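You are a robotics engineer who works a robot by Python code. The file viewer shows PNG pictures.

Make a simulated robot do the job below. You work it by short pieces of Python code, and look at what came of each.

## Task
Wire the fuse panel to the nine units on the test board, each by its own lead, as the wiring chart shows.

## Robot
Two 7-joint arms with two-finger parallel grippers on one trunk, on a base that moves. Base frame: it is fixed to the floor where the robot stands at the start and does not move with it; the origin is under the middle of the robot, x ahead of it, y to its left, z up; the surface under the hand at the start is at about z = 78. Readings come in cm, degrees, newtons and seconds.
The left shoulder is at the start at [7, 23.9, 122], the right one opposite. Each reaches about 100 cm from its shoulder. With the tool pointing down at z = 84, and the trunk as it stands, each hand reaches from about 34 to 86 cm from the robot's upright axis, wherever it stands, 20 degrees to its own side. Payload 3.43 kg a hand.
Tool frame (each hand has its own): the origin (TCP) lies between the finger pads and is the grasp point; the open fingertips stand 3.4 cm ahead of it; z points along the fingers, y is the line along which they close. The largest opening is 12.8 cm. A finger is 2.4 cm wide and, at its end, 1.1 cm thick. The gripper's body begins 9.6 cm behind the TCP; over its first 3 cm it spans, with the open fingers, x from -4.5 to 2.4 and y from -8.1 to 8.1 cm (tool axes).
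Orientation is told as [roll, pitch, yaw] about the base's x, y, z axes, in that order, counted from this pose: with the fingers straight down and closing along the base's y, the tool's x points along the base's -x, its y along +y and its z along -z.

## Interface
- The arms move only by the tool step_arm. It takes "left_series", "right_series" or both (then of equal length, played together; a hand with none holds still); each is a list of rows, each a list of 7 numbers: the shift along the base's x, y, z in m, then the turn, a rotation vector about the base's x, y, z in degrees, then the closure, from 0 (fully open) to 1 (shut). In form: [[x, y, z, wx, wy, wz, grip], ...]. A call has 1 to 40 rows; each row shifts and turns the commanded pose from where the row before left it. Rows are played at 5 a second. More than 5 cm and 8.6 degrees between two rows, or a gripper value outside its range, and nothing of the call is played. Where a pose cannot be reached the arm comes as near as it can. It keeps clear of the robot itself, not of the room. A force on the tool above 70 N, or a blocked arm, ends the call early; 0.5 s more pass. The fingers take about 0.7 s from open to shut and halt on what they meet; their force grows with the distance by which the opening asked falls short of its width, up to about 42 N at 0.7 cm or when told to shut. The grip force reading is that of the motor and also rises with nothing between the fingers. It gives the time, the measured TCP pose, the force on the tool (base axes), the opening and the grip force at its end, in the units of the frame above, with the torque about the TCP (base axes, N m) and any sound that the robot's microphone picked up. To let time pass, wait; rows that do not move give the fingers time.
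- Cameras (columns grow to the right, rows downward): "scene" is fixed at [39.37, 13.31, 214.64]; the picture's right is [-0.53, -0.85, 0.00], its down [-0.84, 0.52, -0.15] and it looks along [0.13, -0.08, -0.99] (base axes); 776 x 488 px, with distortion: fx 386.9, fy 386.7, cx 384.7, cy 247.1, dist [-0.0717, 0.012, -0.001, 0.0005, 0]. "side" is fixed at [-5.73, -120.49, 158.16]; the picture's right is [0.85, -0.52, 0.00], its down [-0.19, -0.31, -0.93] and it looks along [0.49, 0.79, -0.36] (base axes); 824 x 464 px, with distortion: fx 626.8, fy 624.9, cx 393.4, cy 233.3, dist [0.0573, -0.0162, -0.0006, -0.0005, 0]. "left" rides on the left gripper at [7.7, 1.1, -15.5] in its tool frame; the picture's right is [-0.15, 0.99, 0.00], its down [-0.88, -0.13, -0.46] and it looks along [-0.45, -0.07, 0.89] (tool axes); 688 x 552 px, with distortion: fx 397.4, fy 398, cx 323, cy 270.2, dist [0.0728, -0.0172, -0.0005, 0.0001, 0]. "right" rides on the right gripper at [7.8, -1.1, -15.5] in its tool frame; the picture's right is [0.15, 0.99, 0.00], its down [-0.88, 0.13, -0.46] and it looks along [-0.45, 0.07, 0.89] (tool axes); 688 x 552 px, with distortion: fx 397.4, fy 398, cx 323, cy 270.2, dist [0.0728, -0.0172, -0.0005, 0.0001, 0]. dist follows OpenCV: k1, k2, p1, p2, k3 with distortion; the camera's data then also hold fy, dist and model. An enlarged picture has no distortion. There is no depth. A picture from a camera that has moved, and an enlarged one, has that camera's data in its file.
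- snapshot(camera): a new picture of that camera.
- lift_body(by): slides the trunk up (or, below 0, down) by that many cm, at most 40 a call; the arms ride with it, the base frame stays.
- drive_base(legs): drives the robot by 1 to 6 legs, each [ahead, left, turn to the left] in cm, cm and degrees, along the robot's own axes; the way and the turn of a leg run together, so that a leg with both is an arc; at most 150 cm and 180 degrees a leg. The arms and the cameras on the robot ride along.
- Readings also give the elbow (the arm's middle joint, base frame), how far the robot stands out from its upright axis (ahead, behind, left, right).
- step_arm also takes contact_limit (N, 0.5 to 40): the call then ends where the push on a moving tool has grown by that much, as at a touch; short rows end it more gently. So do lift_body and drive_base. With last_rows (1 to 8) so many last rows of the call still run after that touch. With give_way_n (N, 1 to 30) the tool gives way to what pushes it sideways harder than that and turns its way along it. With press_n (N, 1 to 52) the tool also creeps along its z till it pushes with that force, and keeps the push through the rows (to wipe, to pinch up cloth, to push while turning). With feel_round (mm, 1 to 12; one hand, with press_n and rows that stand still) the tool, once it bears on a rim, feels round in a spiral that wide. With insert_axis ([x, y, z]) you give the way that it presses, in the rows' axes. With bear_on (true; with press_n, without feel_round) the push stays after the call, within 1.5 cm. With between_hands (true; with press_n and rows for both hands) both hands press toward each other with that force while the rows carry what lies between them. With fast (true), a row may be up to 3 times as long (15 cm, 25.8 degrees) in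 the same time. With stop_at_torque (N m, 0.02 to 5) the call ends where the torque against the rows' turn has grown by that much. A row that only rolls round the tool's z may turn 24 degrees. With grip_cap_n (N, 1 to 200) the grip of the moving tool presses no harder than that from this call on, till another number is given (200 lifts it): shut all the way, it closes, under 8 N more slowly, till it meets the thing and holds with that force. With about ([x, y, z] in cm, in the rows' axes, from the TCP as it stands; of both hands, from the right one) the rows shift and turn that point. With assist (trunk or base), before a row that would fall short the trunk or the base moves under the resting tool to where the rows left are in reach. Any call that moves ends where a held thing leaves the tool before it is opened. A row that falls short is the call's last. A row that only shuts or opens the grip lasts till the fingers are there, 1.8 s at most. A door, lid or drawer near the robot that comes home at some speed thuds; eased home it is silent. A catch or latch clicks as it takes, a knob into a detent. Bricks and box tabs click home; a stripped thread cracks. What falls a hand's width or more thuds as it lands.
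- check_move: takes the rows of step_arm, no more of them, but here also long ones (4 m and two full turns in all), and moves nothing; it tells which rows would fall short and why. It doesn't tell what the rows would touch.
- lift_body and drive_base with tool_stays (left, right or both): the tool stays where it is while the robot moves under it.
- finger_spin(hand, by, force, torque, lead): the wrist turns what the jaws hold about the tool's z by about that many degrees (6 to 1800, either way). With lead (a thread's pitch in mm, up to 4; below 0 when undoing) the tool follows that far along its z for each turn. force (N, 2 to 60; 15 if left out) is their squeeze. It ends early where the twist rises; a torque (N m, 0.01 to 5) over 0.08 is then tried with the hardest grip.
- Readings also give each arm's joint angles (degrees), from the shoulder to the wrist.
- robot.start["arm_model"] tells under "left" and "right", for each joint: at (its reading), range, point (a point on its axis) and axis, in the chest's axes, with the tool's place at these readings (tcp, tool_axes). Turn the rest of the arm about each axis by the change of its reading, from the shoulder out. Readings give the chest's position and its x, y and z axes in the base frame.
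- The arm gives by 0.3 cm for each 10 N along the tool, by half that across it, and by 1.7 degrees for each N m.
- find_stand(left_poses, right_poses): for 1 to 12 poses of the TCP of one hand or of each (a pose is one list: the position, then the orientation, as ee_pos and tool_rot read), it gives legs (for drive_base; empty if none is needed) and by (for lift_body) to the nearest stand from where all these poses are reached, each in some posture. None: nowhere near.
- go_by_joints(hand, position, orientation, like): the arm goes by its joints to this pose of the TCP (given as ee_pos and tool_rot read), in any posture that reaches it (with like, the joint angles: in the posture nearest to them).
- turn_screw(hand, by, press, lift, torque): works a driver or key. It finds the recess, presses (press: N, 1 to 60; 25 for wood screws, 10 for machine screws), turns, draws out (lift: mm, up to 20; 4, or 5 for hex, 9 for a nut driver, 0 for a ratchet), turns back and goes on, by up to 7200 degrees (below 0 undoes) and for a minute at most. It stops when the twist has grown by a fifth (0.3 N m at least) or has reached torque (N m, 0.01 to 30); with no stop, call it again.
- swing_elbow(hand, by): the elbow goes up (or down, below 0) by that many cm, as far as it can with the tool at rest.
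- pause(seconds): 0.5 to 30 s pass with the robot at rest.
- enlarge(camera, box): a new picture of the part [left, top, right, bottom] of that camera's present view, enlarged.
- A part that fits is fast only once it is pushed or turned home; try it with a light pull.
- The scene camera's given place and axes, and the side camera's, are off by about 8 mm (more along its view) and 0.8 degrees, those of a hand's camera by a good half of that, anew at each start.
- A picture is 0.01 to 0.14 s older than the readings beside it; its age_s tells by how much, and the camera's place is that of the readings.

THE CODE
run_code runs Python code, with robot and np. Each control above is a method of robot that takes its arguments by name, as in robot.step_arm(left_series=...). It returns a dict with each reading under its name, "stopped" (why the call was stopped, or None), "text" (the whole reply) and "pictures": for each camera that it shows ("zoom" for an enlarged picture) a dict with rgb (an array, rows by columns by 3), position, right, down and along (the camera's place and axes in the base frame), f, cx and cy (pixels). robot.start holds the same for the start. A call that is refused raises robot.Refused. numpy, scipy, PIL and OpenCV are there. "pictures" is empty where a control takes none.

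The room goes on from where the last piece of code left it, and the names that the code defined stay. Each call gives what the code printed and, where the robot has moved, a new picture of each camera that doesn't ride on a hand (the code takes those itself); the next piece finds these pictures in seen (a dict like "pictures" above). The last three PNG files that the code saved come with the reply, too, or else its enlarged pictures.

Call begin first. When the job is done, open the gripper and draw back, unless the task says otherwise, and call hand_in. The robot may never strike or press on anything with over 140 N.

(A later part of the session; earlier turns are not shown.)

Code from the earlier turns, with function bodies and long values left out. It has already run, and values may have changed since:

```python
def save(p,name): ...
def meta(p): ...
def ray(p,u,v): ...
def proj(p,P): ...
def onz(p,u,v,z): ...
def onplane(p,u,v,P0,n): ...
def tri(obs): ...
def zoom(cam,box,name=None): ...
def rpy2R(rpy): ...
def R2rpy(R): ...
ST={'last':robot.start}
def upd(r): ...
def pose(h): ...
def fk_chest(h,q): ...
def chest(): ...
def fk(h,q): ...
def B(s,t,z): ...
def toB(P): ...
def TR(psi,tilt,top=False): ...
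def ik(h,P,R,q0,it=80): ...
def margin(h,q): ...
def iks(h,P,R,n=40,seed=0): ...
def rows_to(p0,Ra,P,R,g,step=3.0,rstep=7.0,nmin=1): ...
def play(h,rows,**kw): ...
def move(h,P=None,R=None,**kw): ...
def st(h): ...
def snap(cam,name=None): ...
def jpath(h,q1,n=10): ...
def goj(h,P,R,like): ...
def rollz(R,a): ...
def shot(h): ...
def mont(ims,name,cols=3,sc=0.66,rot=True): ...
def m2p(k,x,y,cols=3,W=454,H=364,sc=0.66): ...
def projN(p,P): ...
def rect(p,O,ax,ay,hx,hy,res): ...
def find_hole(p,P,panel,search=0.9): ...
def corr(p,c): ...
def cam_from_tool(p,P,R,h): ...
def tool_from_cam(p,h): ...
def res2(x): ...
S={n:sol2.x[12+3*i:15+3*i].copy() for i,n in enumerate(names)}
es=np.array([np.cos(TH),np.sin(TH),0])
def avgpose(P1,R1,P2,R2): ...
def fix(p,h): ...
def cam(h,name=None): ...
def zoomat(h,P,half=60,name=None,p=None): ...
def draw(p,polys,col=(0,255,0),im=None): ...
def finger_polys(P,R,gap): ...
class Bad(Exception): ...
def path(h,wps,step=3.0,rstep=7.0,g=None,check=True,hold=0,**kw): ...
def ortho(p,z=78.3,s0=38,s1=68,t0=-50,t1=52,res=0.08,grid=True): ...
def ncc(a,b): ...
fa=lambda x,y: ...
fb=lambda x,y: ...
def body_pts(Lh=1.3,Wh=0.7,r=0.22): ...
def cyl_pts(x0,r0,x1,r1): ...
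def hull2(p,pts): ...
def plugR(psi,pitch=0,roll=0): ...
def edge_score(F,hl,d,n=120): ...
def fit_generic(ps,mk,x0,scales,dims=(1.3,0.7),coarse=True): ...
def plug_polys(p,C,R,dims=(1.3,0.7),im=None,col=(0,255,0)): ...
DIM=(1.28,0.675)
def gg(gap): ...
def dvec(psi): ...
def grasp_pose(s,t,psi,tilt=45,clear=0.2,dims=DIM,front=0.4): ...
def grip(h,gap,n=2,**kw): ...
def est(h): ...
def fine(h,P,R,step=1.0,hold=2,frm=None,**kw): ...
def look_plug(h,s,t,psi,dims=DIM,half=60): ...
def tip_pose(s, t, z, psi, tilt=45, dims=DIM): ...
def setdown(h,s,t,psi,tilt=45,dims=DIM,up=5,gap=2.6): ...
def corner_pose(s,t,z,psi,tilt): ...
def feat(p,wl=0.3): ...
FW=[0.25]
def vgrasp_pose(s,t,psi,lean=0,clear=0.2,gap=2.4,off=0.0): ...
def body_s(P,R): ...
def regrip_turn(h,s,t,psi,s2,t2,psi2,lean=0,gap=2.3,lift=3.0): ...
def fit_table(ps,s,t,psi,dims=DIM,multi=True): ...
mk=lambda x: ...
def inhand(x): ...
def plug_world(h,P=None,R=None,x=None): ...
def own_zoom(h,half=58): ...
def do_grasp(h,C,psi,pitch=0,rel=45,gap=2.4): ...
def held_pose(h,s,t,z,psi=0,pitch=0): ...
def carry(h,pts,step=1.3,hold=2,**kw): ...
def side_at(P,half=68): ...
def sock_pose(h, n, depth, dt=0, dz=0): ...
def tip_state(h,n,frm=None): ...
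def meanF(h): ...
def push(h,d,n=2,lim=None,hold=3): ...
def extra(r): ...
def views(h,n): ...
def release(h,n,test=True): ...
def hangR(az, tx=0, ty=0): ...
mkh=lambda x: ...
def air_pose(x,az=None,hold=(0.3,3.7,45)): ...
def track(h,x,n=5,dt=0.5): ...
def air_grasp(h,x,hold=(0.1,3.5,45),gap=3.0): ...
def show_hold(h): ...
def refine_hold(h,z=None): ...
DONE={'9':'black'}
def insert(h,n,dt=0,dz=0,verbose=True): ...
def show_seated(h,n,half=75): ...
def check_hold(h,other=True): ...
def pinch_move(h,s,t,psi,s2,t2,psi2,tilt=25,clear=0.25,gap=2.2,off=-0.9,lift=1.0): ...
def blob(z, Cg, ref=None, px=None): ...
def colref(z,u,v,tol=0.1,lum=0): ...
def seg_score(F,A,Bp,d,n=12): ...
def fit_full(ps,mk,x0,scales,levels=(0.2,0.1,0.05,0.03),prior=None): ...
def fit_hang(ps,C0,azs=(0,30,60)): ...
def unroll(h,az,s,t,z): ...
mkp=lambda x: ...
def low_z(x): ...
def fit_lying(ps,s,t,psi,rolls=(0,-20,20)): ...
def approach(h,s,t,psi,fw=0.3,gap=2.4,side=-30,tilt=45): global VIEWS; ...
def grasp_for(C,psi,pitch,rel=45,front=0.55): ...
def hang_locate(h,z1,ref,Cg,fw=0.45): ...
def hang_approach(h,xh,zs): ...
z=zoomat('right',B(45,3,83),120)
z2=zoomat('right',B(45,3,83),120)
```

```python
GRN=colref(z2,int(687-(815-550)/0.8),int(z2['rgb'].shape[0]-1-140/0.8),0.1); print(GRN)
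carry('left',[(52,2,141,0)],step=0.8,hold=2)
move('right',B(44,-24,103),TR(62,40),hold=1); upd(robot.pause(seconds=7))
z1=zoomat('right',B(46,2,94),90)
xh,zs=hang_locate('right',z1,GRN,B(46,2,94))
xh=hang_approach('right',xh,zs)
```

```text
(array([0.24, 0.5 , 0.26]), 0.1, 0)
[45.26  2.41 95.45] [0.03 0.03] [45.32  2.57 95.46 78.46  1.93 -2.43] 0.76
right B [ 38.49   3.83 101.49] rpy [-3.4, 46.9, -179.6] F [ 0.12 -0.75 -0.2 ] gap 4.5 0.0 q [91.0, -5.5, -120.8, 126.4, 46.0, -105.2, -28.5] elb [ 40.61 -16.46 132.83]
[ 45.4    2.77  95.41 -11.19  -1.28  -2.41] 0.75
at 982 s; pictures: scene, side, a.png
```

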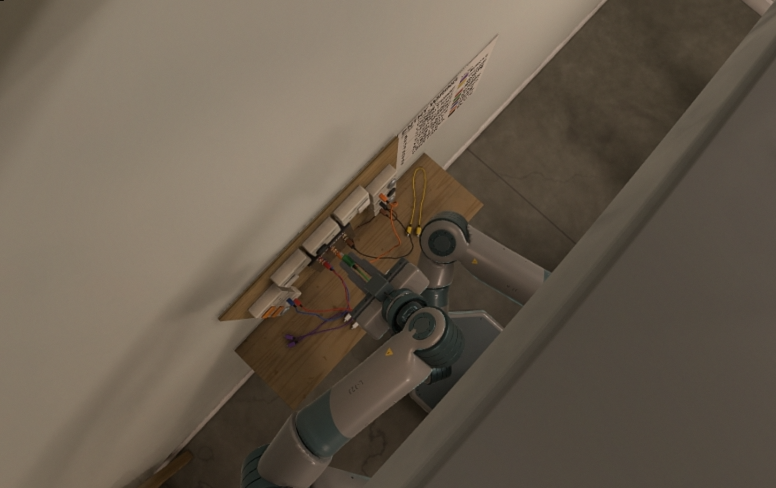

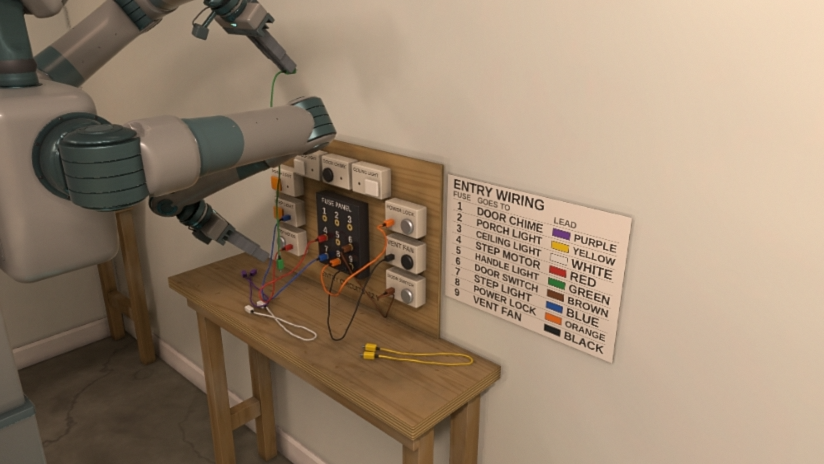

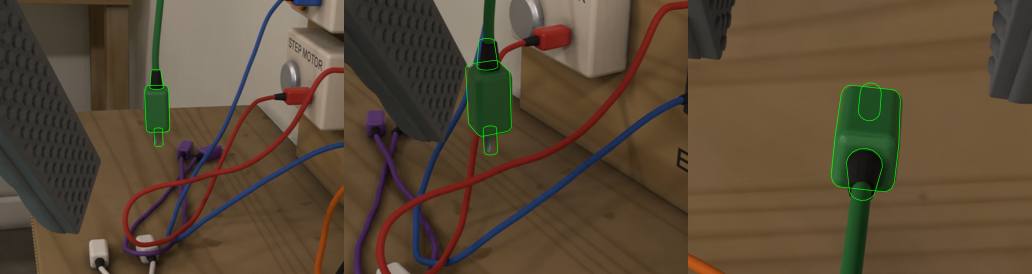

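```python
az=xh[3]
air_grasp('right',xh,hold=(0.05,3.6,45)); im=refine_hold('right')
carry('left',[(55,10,131,0),(56,20,120,0),(56,24,106,0)],step=1.5,hold=1)
move('right',B(46,0,104),TR(180+az,-35),step=1.5)
unroll('right',az,46,-1,109)
carry('right',[(51,1.95,101,0),(54,1.95,97,0),(56.5,1.95,96.07,0)],step=1.3); st('right')
im2=refine_hold('right'); z=side_at(B(54,6,96),100)
mont([im2,cam('right')['rgb'][::-1,::-1],cam('left')['rgb'][::-1,::-1]],'a.png',sc=0.62,rot=False); save(z,'b.png')
```

```text
gap 1.29 hold [ 0.06  3.57 44.64] [ 0.06 -0.09  3.57]
hold [ 0.06  3.57 44.64] -> [ 0.08  3.6  45.27] edges -5.0 1.79 -3.0 1.75
right B [ 46.13  -1.05 109.05] rpy [0.0, 0.3, 14.5] F [-0.32 -0.02  0.6 ] gap 1.29 41.8 q [102.1, 17.3, -107.7, 104.4, 98.1, -73.7, 84.7] elb [ 39.52 -33.11 142.06]
right B [54.09  2.14 98.59] rpy [0.0, -45.6, 14.2] F [ 1.06 -0.68  0.  ] gap 1.29 42.0 q [94.2, 6.2, -125.7, 110.1, 35.9, -76.7, 125.6] elb [ 41.47 -25.21 134.67]
hold [ 0.08  3.6  45.27] -> [ 0.08  3.59 45.26] edges 1.0 1.39 1.0 1.27
at 1008 s; pictures: scene, side, a.png, b.png
```

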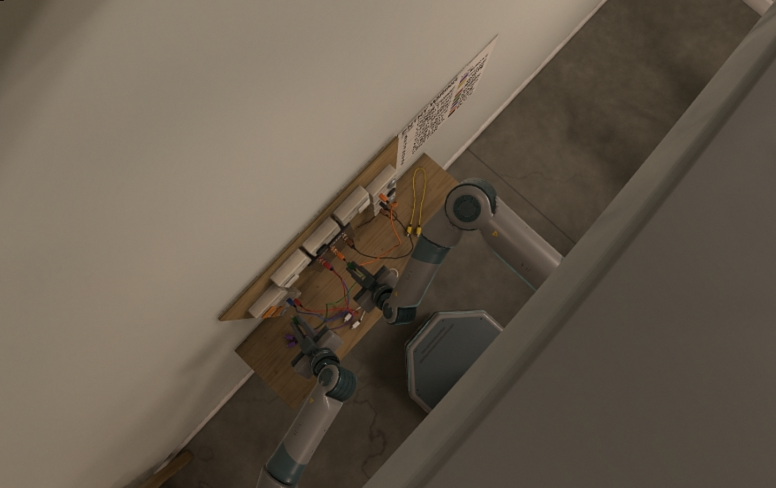

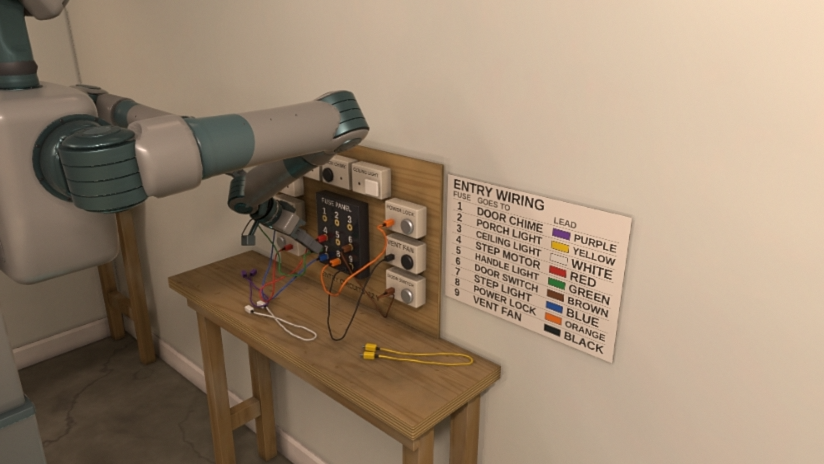

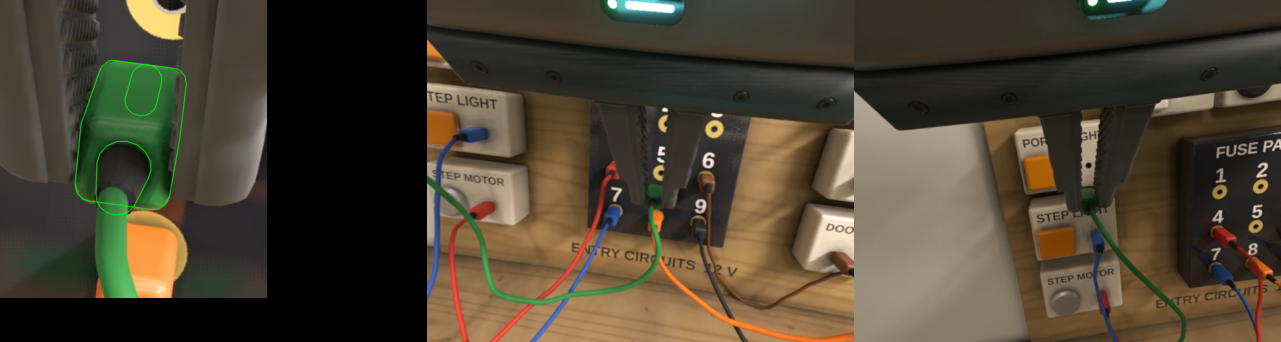

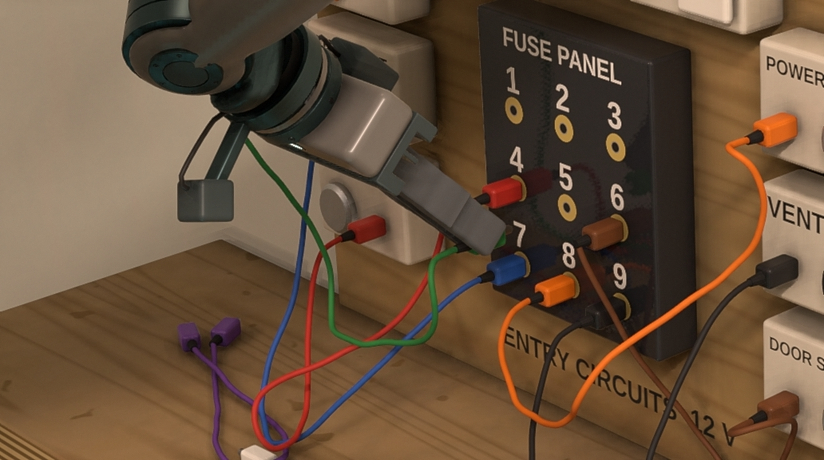

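```python
insert('right','5',verbose=False); release('right','5'); DONE['5']='green'
im=show_seated('right','5')
move('right',B(48,-14,116),TR(50,45),g=0)
carry('left',[(56,18,113,0),(56.5,11.05,114.1,0)],step=1.3); st('left')
check_hold('left'); mont([im],'b.png',sc=0.5,rot=False)
```

```text
snap; last [0.94 0.03 0.11] [-18.3  -1.7   2.5] peak lateral 2.5
pull test [ 2.86 -0.85 -0.7 ] depth [0.93 0.01 0.03]
left B [ 53.96  11.26 116.81] rpy [0.1, -44.9, 14.4] F [-0.48  0.54  0.2 ] gap 1.27 41.7 q [90.5, 33.0, -91.5, 126.5, 44.5, -91.0, 92.8] elb [ 35.02  45.   134.73]
hold [ 0.21  3.78 44.85] -> [ 0.16  3.74 45.03] edges 5.5 1.03 6.5 0.76
at 1036 s; pictures: scene, side, a.png, b.png
```

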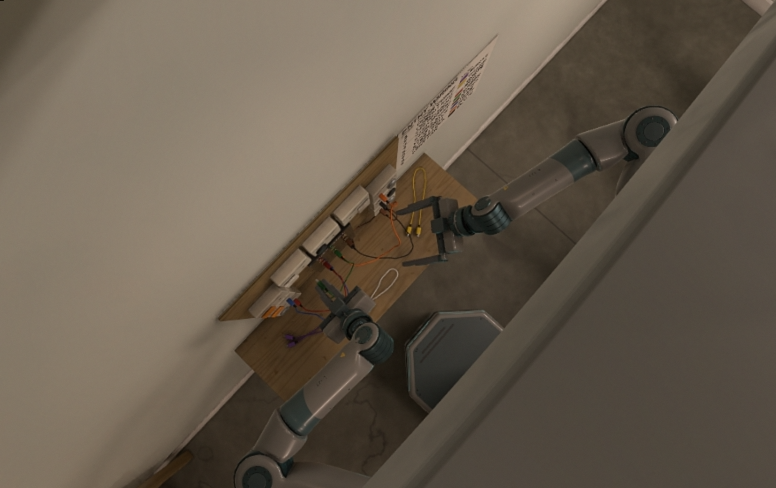

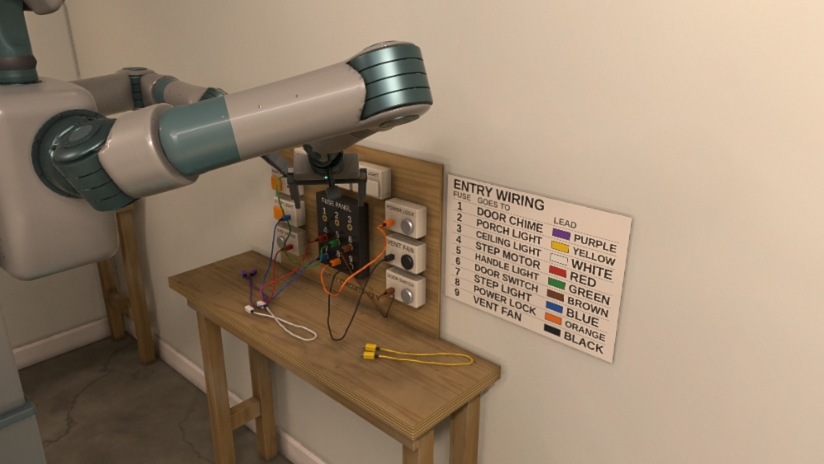

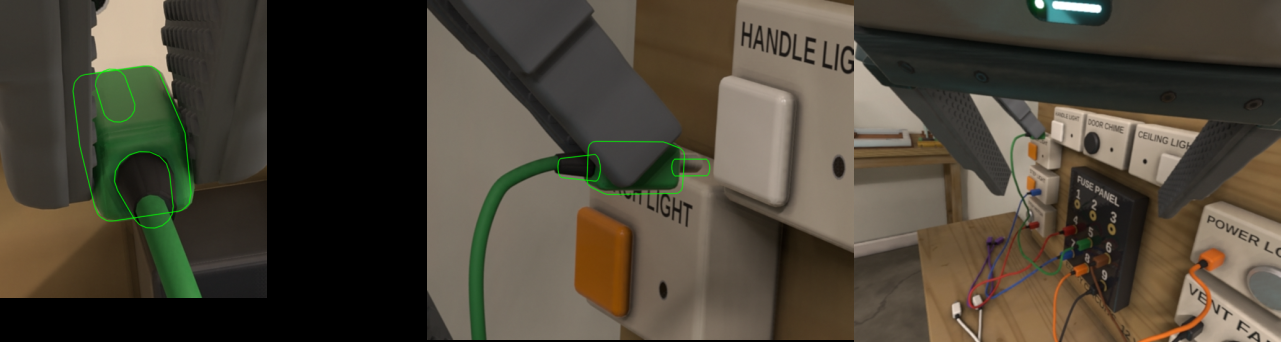

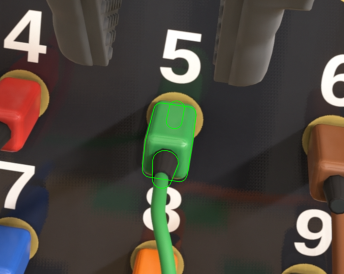

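```python
insert('left','HL',verbose=False); release('left','HL'); DONE['HL']='green'
z=zoomat('right',S['HL']-es*2,57); im=plug_polys(z,S['HL']-es*DIM[0],plugR(0),DIM)[::-1,::-1]
move('left',B(52,24,118),TR(-20,42),g=0); move('left',B(45,32,106),TR(-45,42))
path('right',[(B(44,-28,106),TR(60,25)),(B(47,-28,94),TR(90,15))],hold=2); st('right')
v=cam('right'); mont([im,ortho(v,z=78.7,t0=-48,t1=-12,s0=40,s1=68,res=0.05)],'a.png',sc=0.7,rot=False)
for tl in (35,40,45):
    P,R=grasp_pose(49.6,-24.3,122,tl); print(body_s(P,R),ik('right',P,R,ST['last']['right_joint angles']))
```

```text
snap; last [ 1.23 -0.07 -0.1 ] [-17.7   1.4   0.5] peak lateral 1.4
pull test [ 2.34 -0.89  0.2 ] depth [ 1.12 -0.03 -0.05]
right B [ 47.12 -28.03  94.06] rpy [0.0, -15.1, 104.4] F [ 0.09 -0.44  0.2 ] gap 12.78 0.0 q [92.5, 52.9, -121.6, 105.1, 94.7, -49.1, -42.4] elb [ 27.2  -56.19 133.71]
(array([ 66.24, -39.61, 102.03]), np.float64(86.29983266827475)) (array([  69.67,   37.46, -109.78,   61.31,  129.93,  -63.75, -115.65]), True)
(array([ 67.23, -41.19, 100.13]), np.float64(84.78520409706641)) (array([  67.47,   35.88, -107.91,   54.67,  134.97,  -69.13, -121.37]), True)
(array([ 68.12, -42.62,  98.07]), np.float64(83.22045814642449)) (array([  65.23,   33.59, -106.29,   46.9 ,  139.46,  -75.34, -126.62]), True)
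at 1067 s; pictures: scene, side, a.png
```

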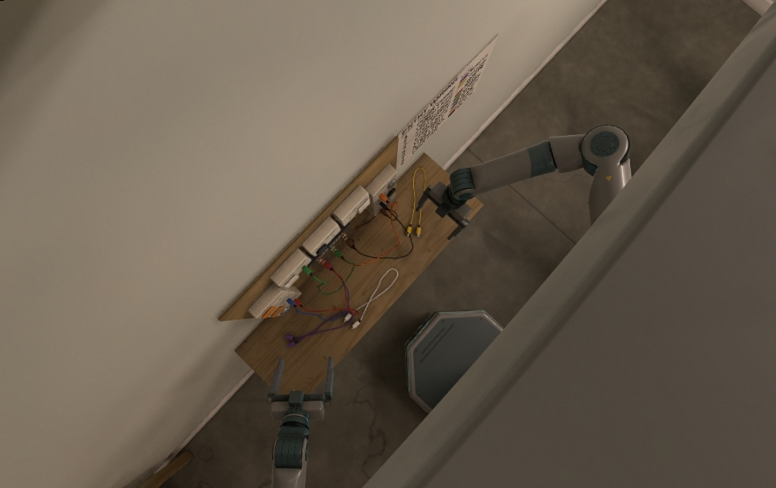

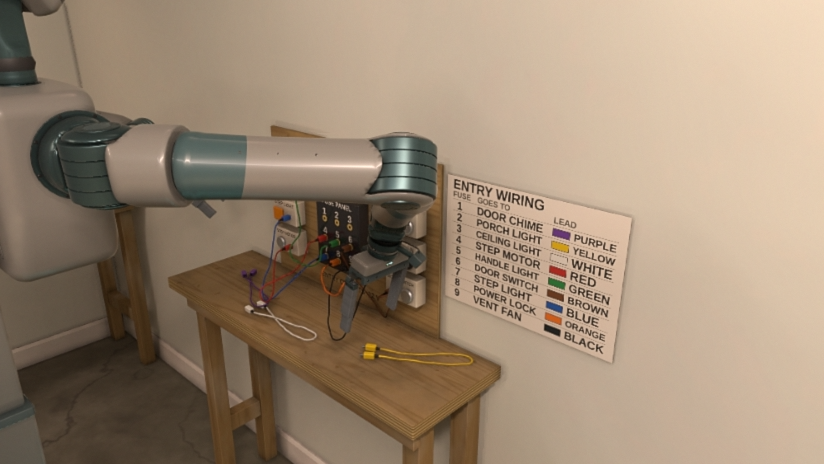

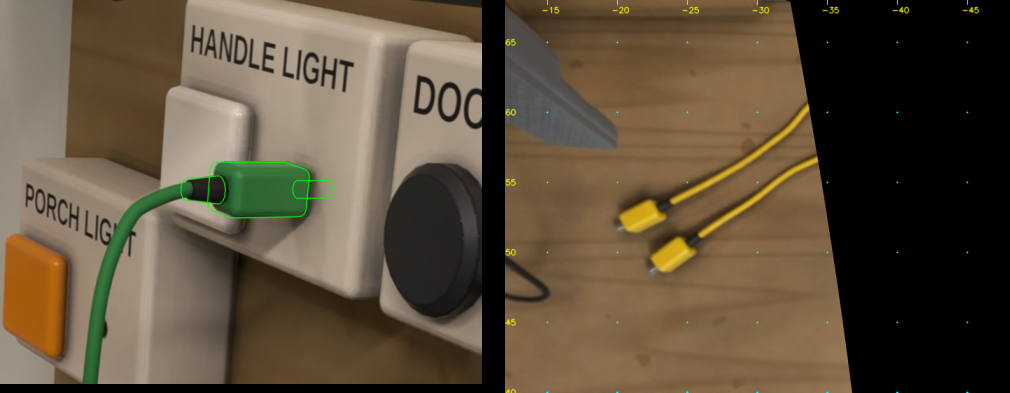

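```python
FW[0]=0.3
x,im,z=look_plug('right',49.7,-23.9,125,half=70)
print(body_s(*corner_pose(x[0],x[1],78.3,x[2],15)))
pinch_move('right',x[0],x[1],x[2],44.5,-29,105,tilt=15,gap=2.2,off=-1.1,lift=1.5)
grip('right',6)
x,im,z=look_plug('right',44.8,-29,115,half=110); mont([im],'a.png',sc=0.6)
```

```text
plug [ 49.81 -24.02 126.58] 0.78
(array([ 61.43, -33.81,  97.53]), np.float64(90.54645288763486))
gap 1.27
plug [ 44.21 -28.85 123.9 ] 0.77
at 1080 s; pictures: scene, side, a.png
```

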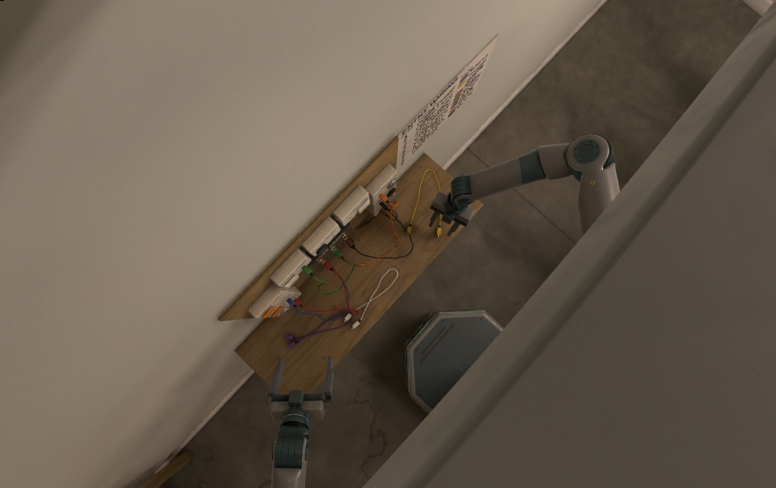

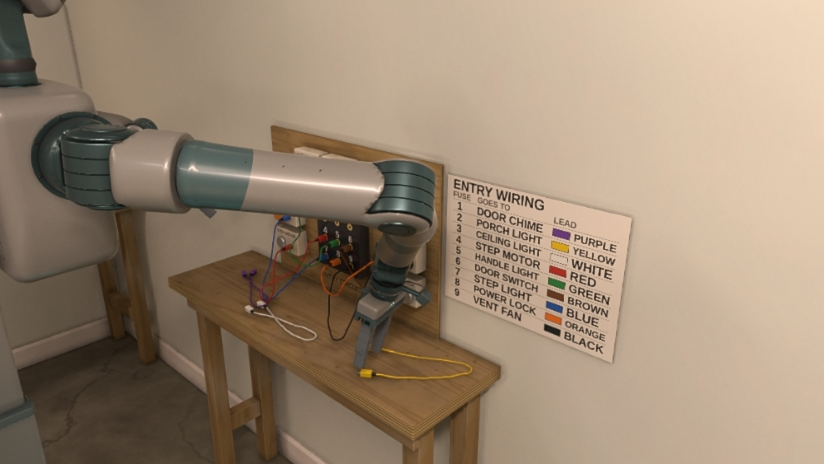

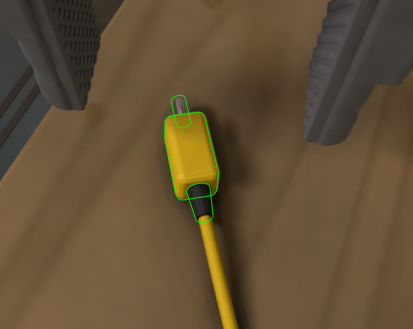

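```python
print(body_s(*grasp_pose(44.2,-28.85,124,43)))
x=approach('right',44.2,-28.85,124,side=-30,tilt=43); st('right')
```

```text
(array([ 62.99, -45.97,  98.91]), np.float64(83.85161595797317))
flat [ 44.18 -28.82 123.98] 0.84 free [ 44.18 -28.82  78.69 123.82  -0.08   0.89] 0.84 low 78.0
right B [ 45.52 -30.6   85.43] rpy [0.1, -43.0, 138.6] F [ 0.56 -0.25 -0.1 ] gap 2.36 0.0 q [68.4, 47.3, -104.8, 68.6, 131.8, -71.4, -120.2] elb [ 27.46 -52.71 121.77]
at 1084 s; pictures: scene, side, a.png
```

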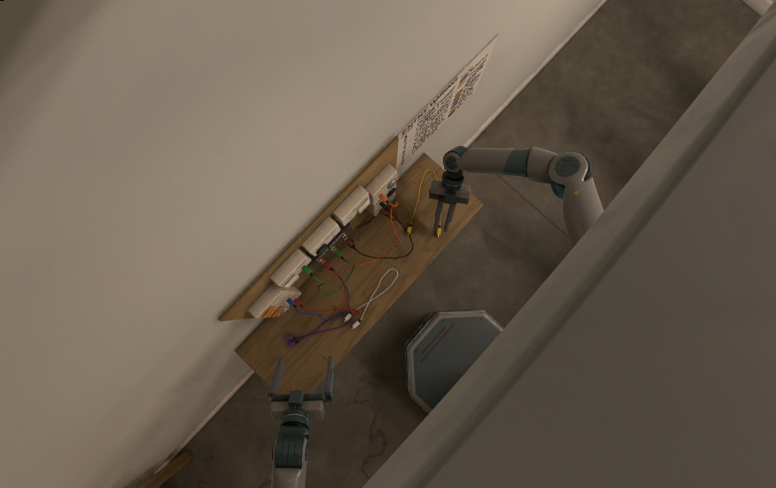

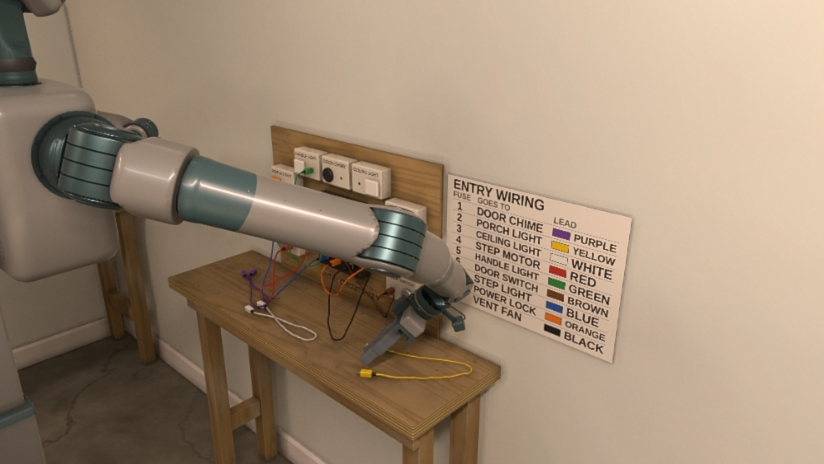

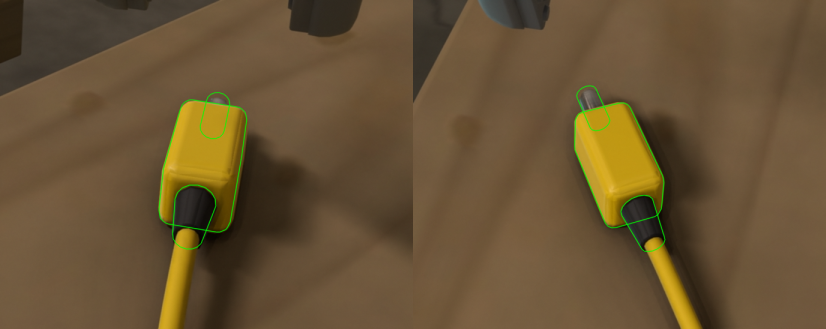

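```python
do_grasp('right',B(44.18,-28.82,78.69),123.9,0,rel=43)
carry('right',[(45,-30,85,115),(50,-34,97,70),(56,-36,110,25),(57,-35,122,5)],step=1.3,hold=1)
carry('right',[(57,-33,134,0),(54,-27,142,0)],step=1.0,hold=2)
carry('right',[(51,-8,142,0),(51,8,142,0)],step=1.0,hold=2); st('right')
move('left',B(44,34,104),TR(-62,40),hold=1); upd(robot.pause(seconds=7))
z1=zoomat('left',B(45,8,95),90); mont([z1['rgb']],'a.png',sc=0.5)
```

```text
grasp err [ 0.03 -0.09  0.02] gap 1.29 hold [ 0.06  3.82 43.  ]
right B [ 48.52   8.09 144.79] rpy [0.0, -43.1, 14.3] F [-0.34 -0.12 -0.5 ] gap 1.29 42.1 q [133.2, 7.5, -94.0, 101.1, 89.1, -86.5, 94.3] elb [ 29.88 -25.96 163.19]
at 1119 s; pictures: scene, side, a.png
```

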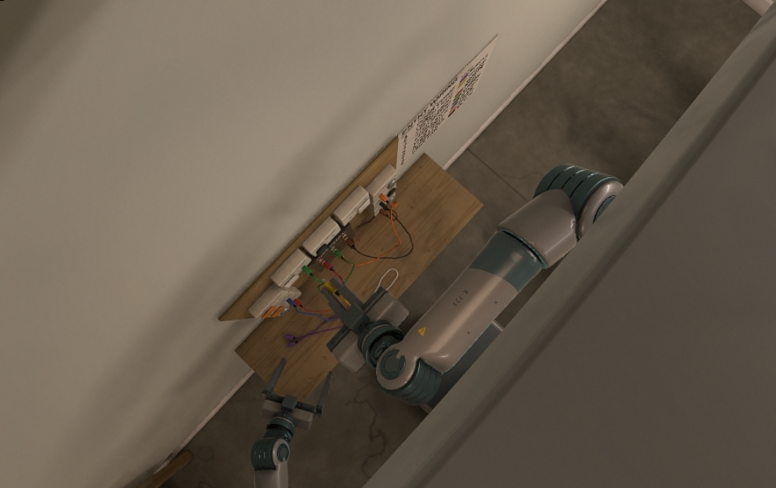

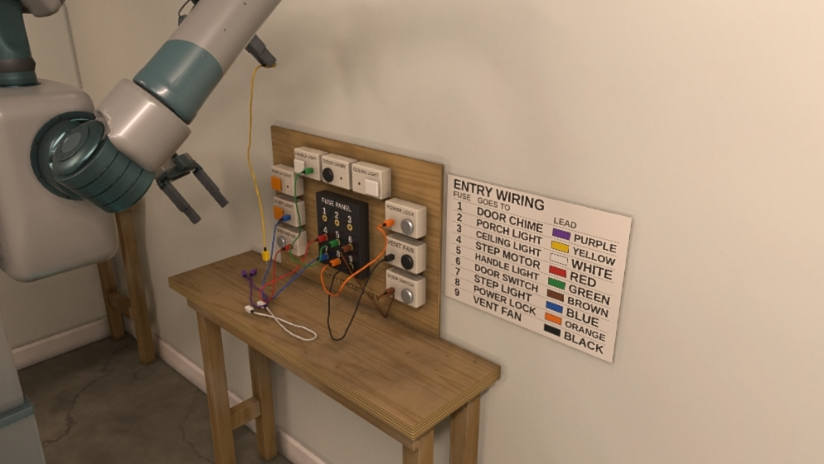

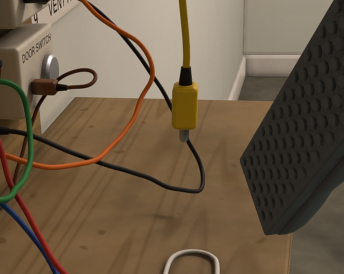

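```python
YEL=colref(z1,687-368,z1['rgb'].shape[0]-1-212,0.06); print(YEL)
xh,zs=hang_locate('left',z1,YEL,B(44.5,8,96))
xh=hang_approach('left',xh,zs)
```

```text
(array([0.54, 0.4 , 0.06]), 0.06, 0)
[44.48  7.01 96.3 ] [0.04 0.04] [44.5   6.85 96.4  95.46 -2.56 -2.67] 0.79
left B [ 37.5    6.45 102.38] rpy [4.0, 47.3, -157.4] F [-0.55  0.66 -0.1 ] gap 4.46 0.1 q [82.0, 13.7, -117.3, 141.6, 27.2, -112.3, -45.3] elb [ 39.33  31.52 126.41]
[44.38  7.18 96.58  5.87 -1.42 -3.35] 0.69
at 1129 s; pictures: scene, side, a.png
```

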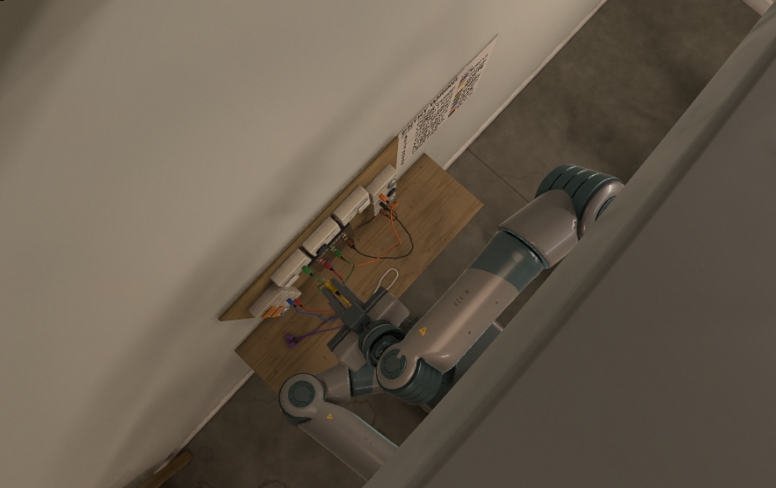

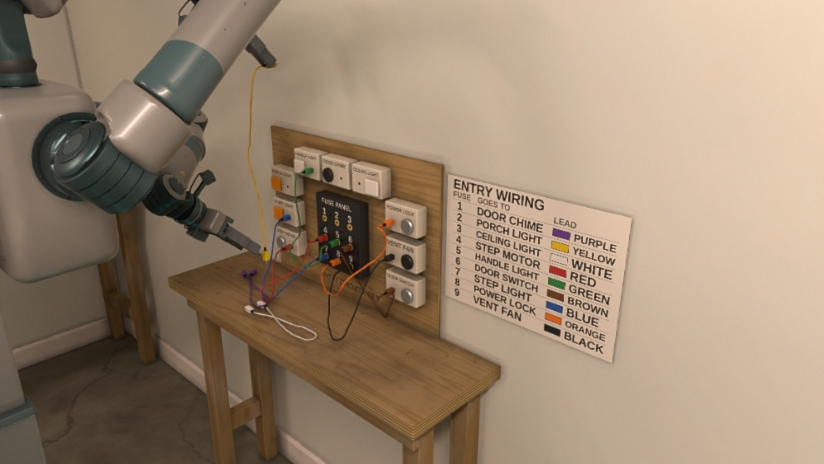

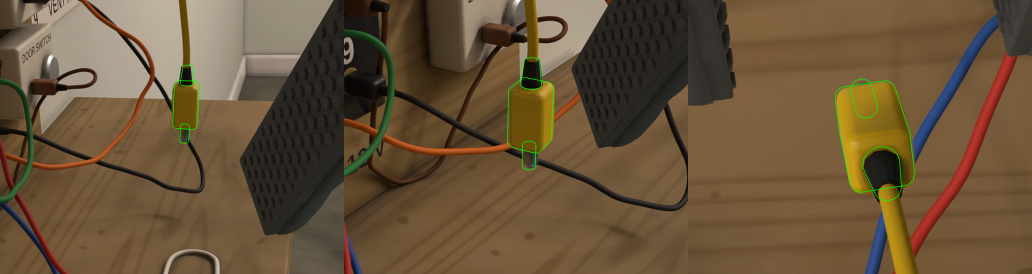

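```python
upd(robot.pause(seconds=2))
z3=zoomat('left',B(*xh[:3]),57); zs_=side_at(B(*xh[:3]))
xh,sc_,ims=fit_hang([z3,zs_],B(*xh[:3]),(xh[3],)); print(xh,sc_)
az=xh[3]
air_grasp('left',xh,hold=(0.05,3.6,45)); im=refine_hold('left')
carry('right',[(54,4,131,0),(55,0,122,0)],step=1.5,hold=1)
move('left',B(46,20,104),TR(az-180,-25),step=1.5)
carry('right',[(54,-2,110,0),(53,0,103,0)],step=1.5,hold=1)
unroll('left',az,45,24,111)
carry('right',[(56.5,1.95,101.58,0)],step=1.3); st('right')
im2=refine_hold('right'); z=side_at(B(54,8,100),100)
mont([im,im2,cam('right')['rgb'][::-1,::-1]],'a.png',sc=0.62,rot=False); save(z,'b.png')
```

```text
[44.45  7.18 96.53  5.87 -1.15 -2.7 ] 0.8622524265678172
gap 1.27 hold [ 0.09  3.65 45.22] [0.09 0.03 3.65]
hold [ 0.09  3.65 45.22] -> [-0.03  3.54 44.82] edges 16.5 1.36 16.0 1.54
OFF right 1.32 2.4 []
STOPPED left stopped in row 5 (left hand): the force on the tool passed its limit at 74 N (the readings are from after the stop); the commanded pose is now the measured one
OFF left 6.19 178.5 []
left B [ 45.62  21.53 105.36] rpy [-12.9, 19.5, -166.4] F [ 0.24 -5.12 -7.8 ] gap 1.27 42.2 q [103.2, 36.2, -118.7, 127.4, 65.8, -80.5, -84.1] elb [ 33.14  47.47 140.4 ]
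OFF right 1.4 1.9 []
right B [ 53.63   2.87 105.43] rpy [2.3, -43.5, 13.4] F [-3.37 14.28 27.7 ] gap 1.28 41.4 q [98.7, 9.0, -119.2, 113.8, 42.7, -77.1, 120.9] elb [ 41.01 -27.19 139.35]
hold [ 0.06  3.82 43.  ] -> [ 0.05  3.79 41.62] edges 5.0 2.03 0.5 1.06
at 1151 s; hardest force stop 74 N; pictures: scene, side, a.png, b.png
```

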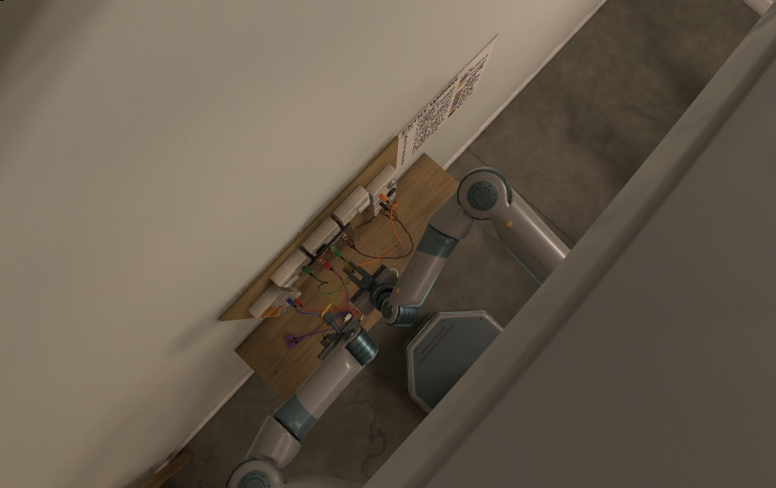

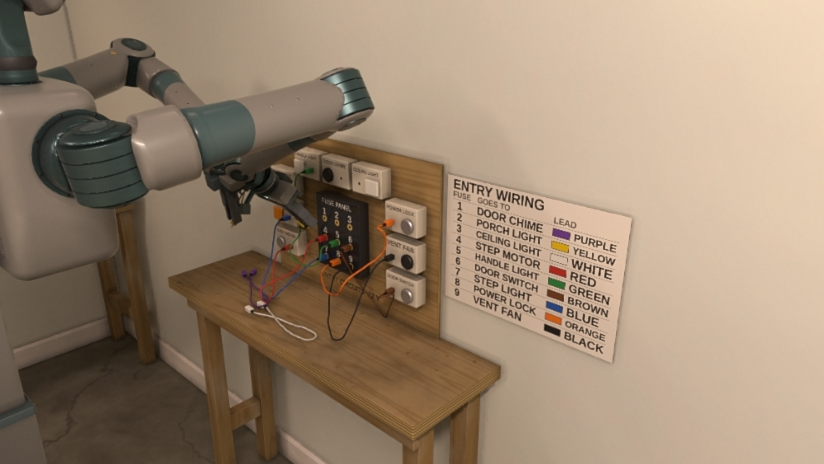

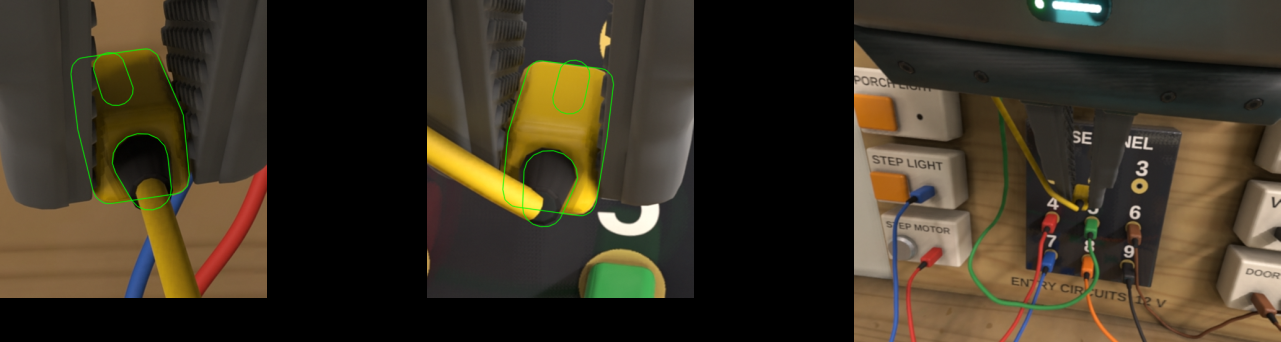

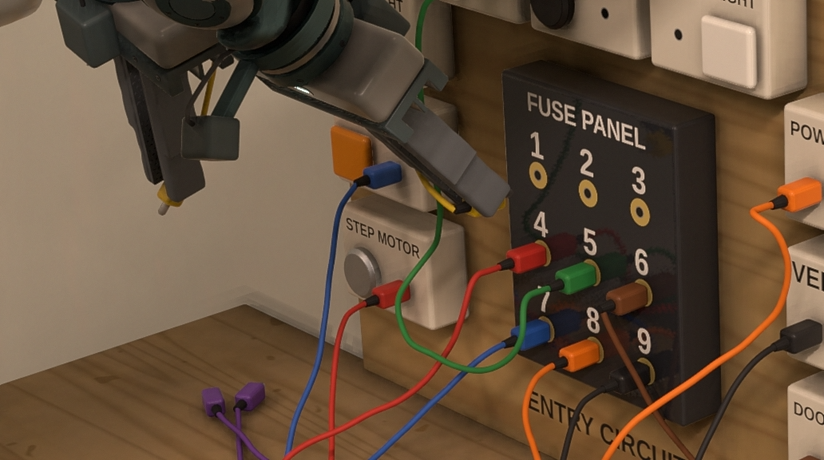

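```python
r=move('right',pose('right')[0]+B(-1.5,1.0,7),None,step=1.0,hold=3); print(meanF('right'),meanF('left')); st('left'); st('right')
z=zoomat('scene',B(47,15,116),66,p=snap('scene')); save(z,'a.png')
z=side_at(B(47,15,114),90); save(z,'b.png'); p=cam('left','c.png')
```

```text
OFF right 1.52 2.2 []
[-0.07  0.17  0.4 ] [ 0.11 -0.18 -0.41]
left B [ 45.45  21.9  105.54] rpy [-10.1, 20.0, -164.9] F [ 0.19 -0.05 -0.9 ] gap 1.27 41.6 q [103.0, 37.9, -118.5, 127.9, 64.9, -78.5, -83.7] elb [ 32.42  48.61 140.54]
right B [ 52.45   3.03 111.21] rpy [-0.6, -43.3, 14.8] F [ 0.41 -0.41 -0.9 ] gap 1.28 41.6 q [104.4, 8.7, -115.1, 116.7, 50.8, -80.7, 118.4] elb [ 40.12 -26.88 143.46]
at 1154 s; pictures: scene, side, a.png, b.png, c.png
```

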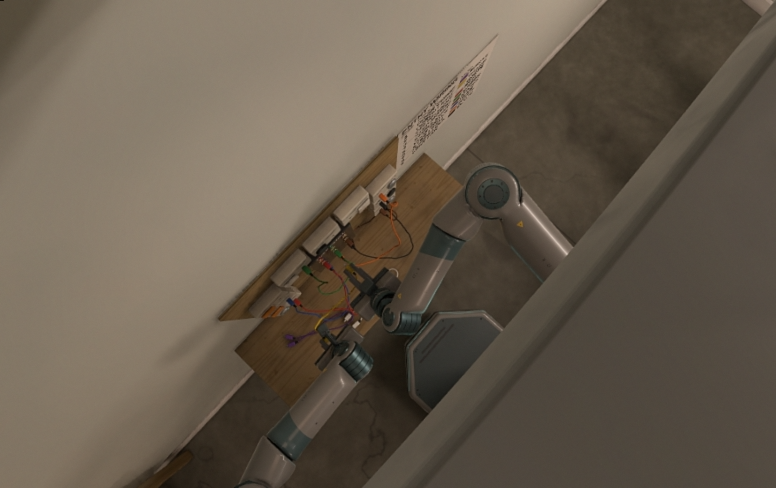

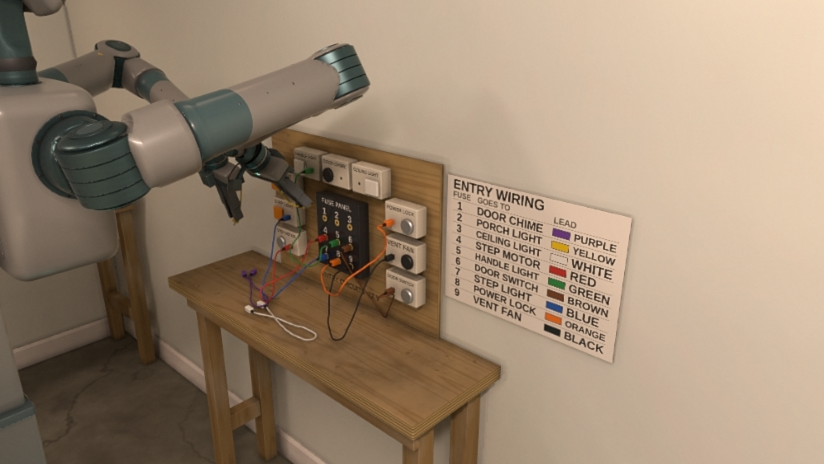

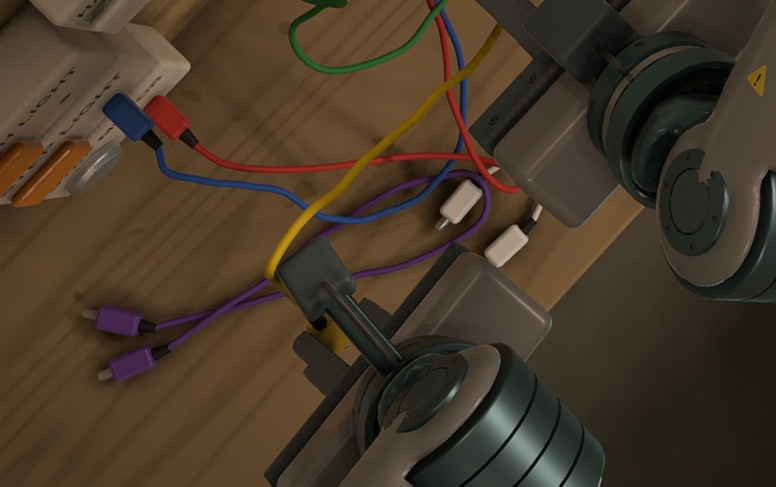

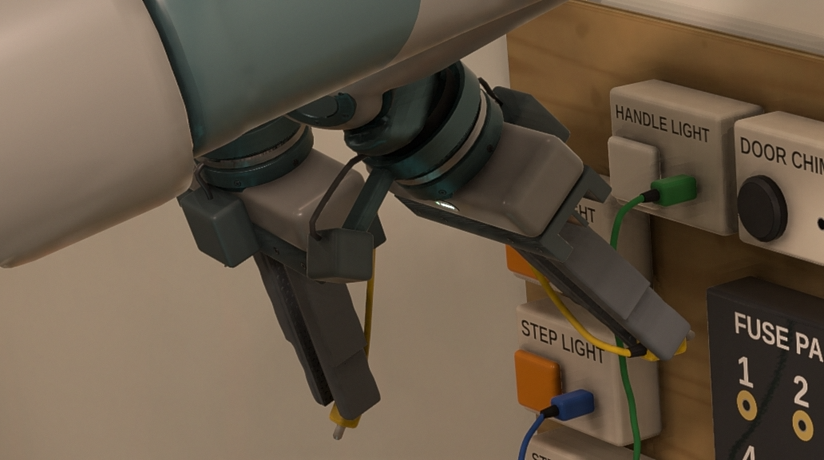

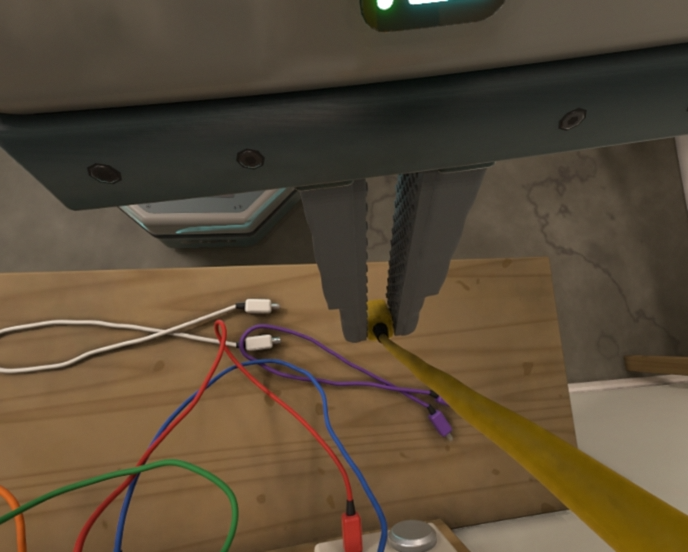

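```python
carry('right',[(56,2,118,0),(58,3,128,0)],step=1.2,hold=1,contact_limit=6)
r=move('left',B(46,22,103),TR(az-180,-50),step=1.0,rstep=3,hold=3,contact_limit=6); st('left'); print(meanF('right'),meanF('left'))
z=zoomat('scene',B(47,15,116),66,p=snap('scene')); z2=side_at(B(48,15,114),100); p=cam('left')
mont([z['rgb'],z2['rgb'],p['rgb']],'a.png',sc=0.6,rot=False)
```

```text
left B [ 45.92  21.88 103.02] rpy [-0.2, 49.9, -159.8] F [-0.32 -0.02 -0.8 ] gap 1.27 41.9 q [89.5, 41.0, -124.4, 138.9, 15.5, -89.7, -61.9] elb [ 31.55  50.4  132.23]
[-0.01  0.02 -0.16] [ 0.14 -0.14 -0.19]
at 1165 s; pictures: scene, side, a.png
```

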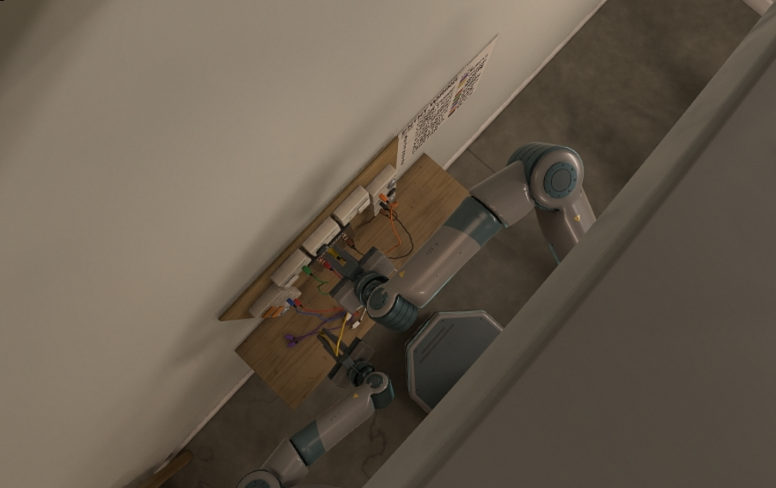

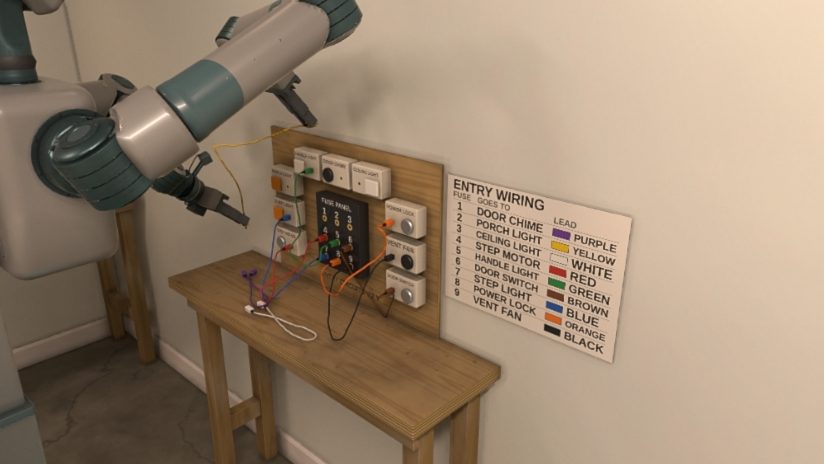

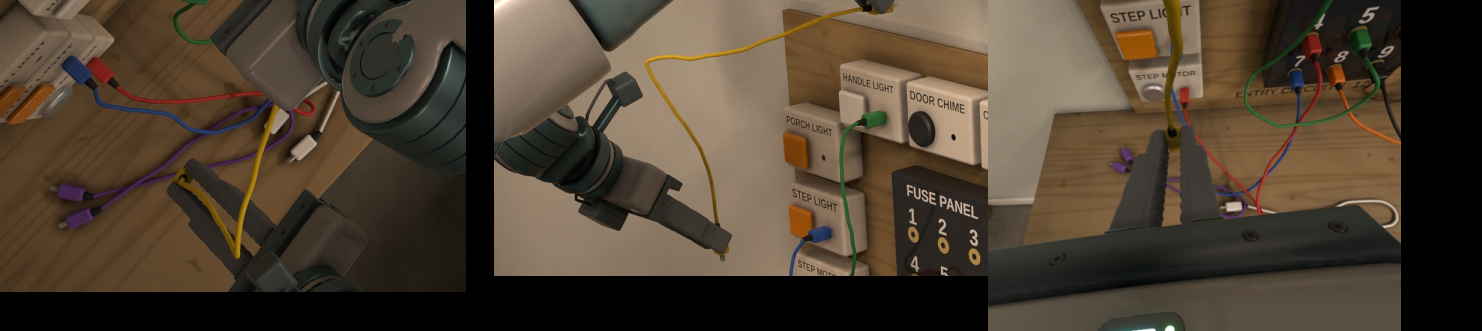

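```python
move('left',B(46,26,103),None,step=1.2,contact_limit=6)
carry('right',[(57,0,116,0),(56,-1,104,0)],step=1.2,hold=3,contact_limit=6); print(meanF('right'),meanF('left'))
z=zoomat('scene',B(47,15,108),66,p=snap('scene')); z2=side_at(B(48,15,106),110); p=cam('left')
mont([z['rgb'],z2['rgb'],p['rgb']],'a.png',sc=0.6,rot=False)
```

```text
[ 0.19 -0.28 -0.14] [-0.22 -0.04 -0.35]
at 1178 s; pictures: scene, side, a.png
```

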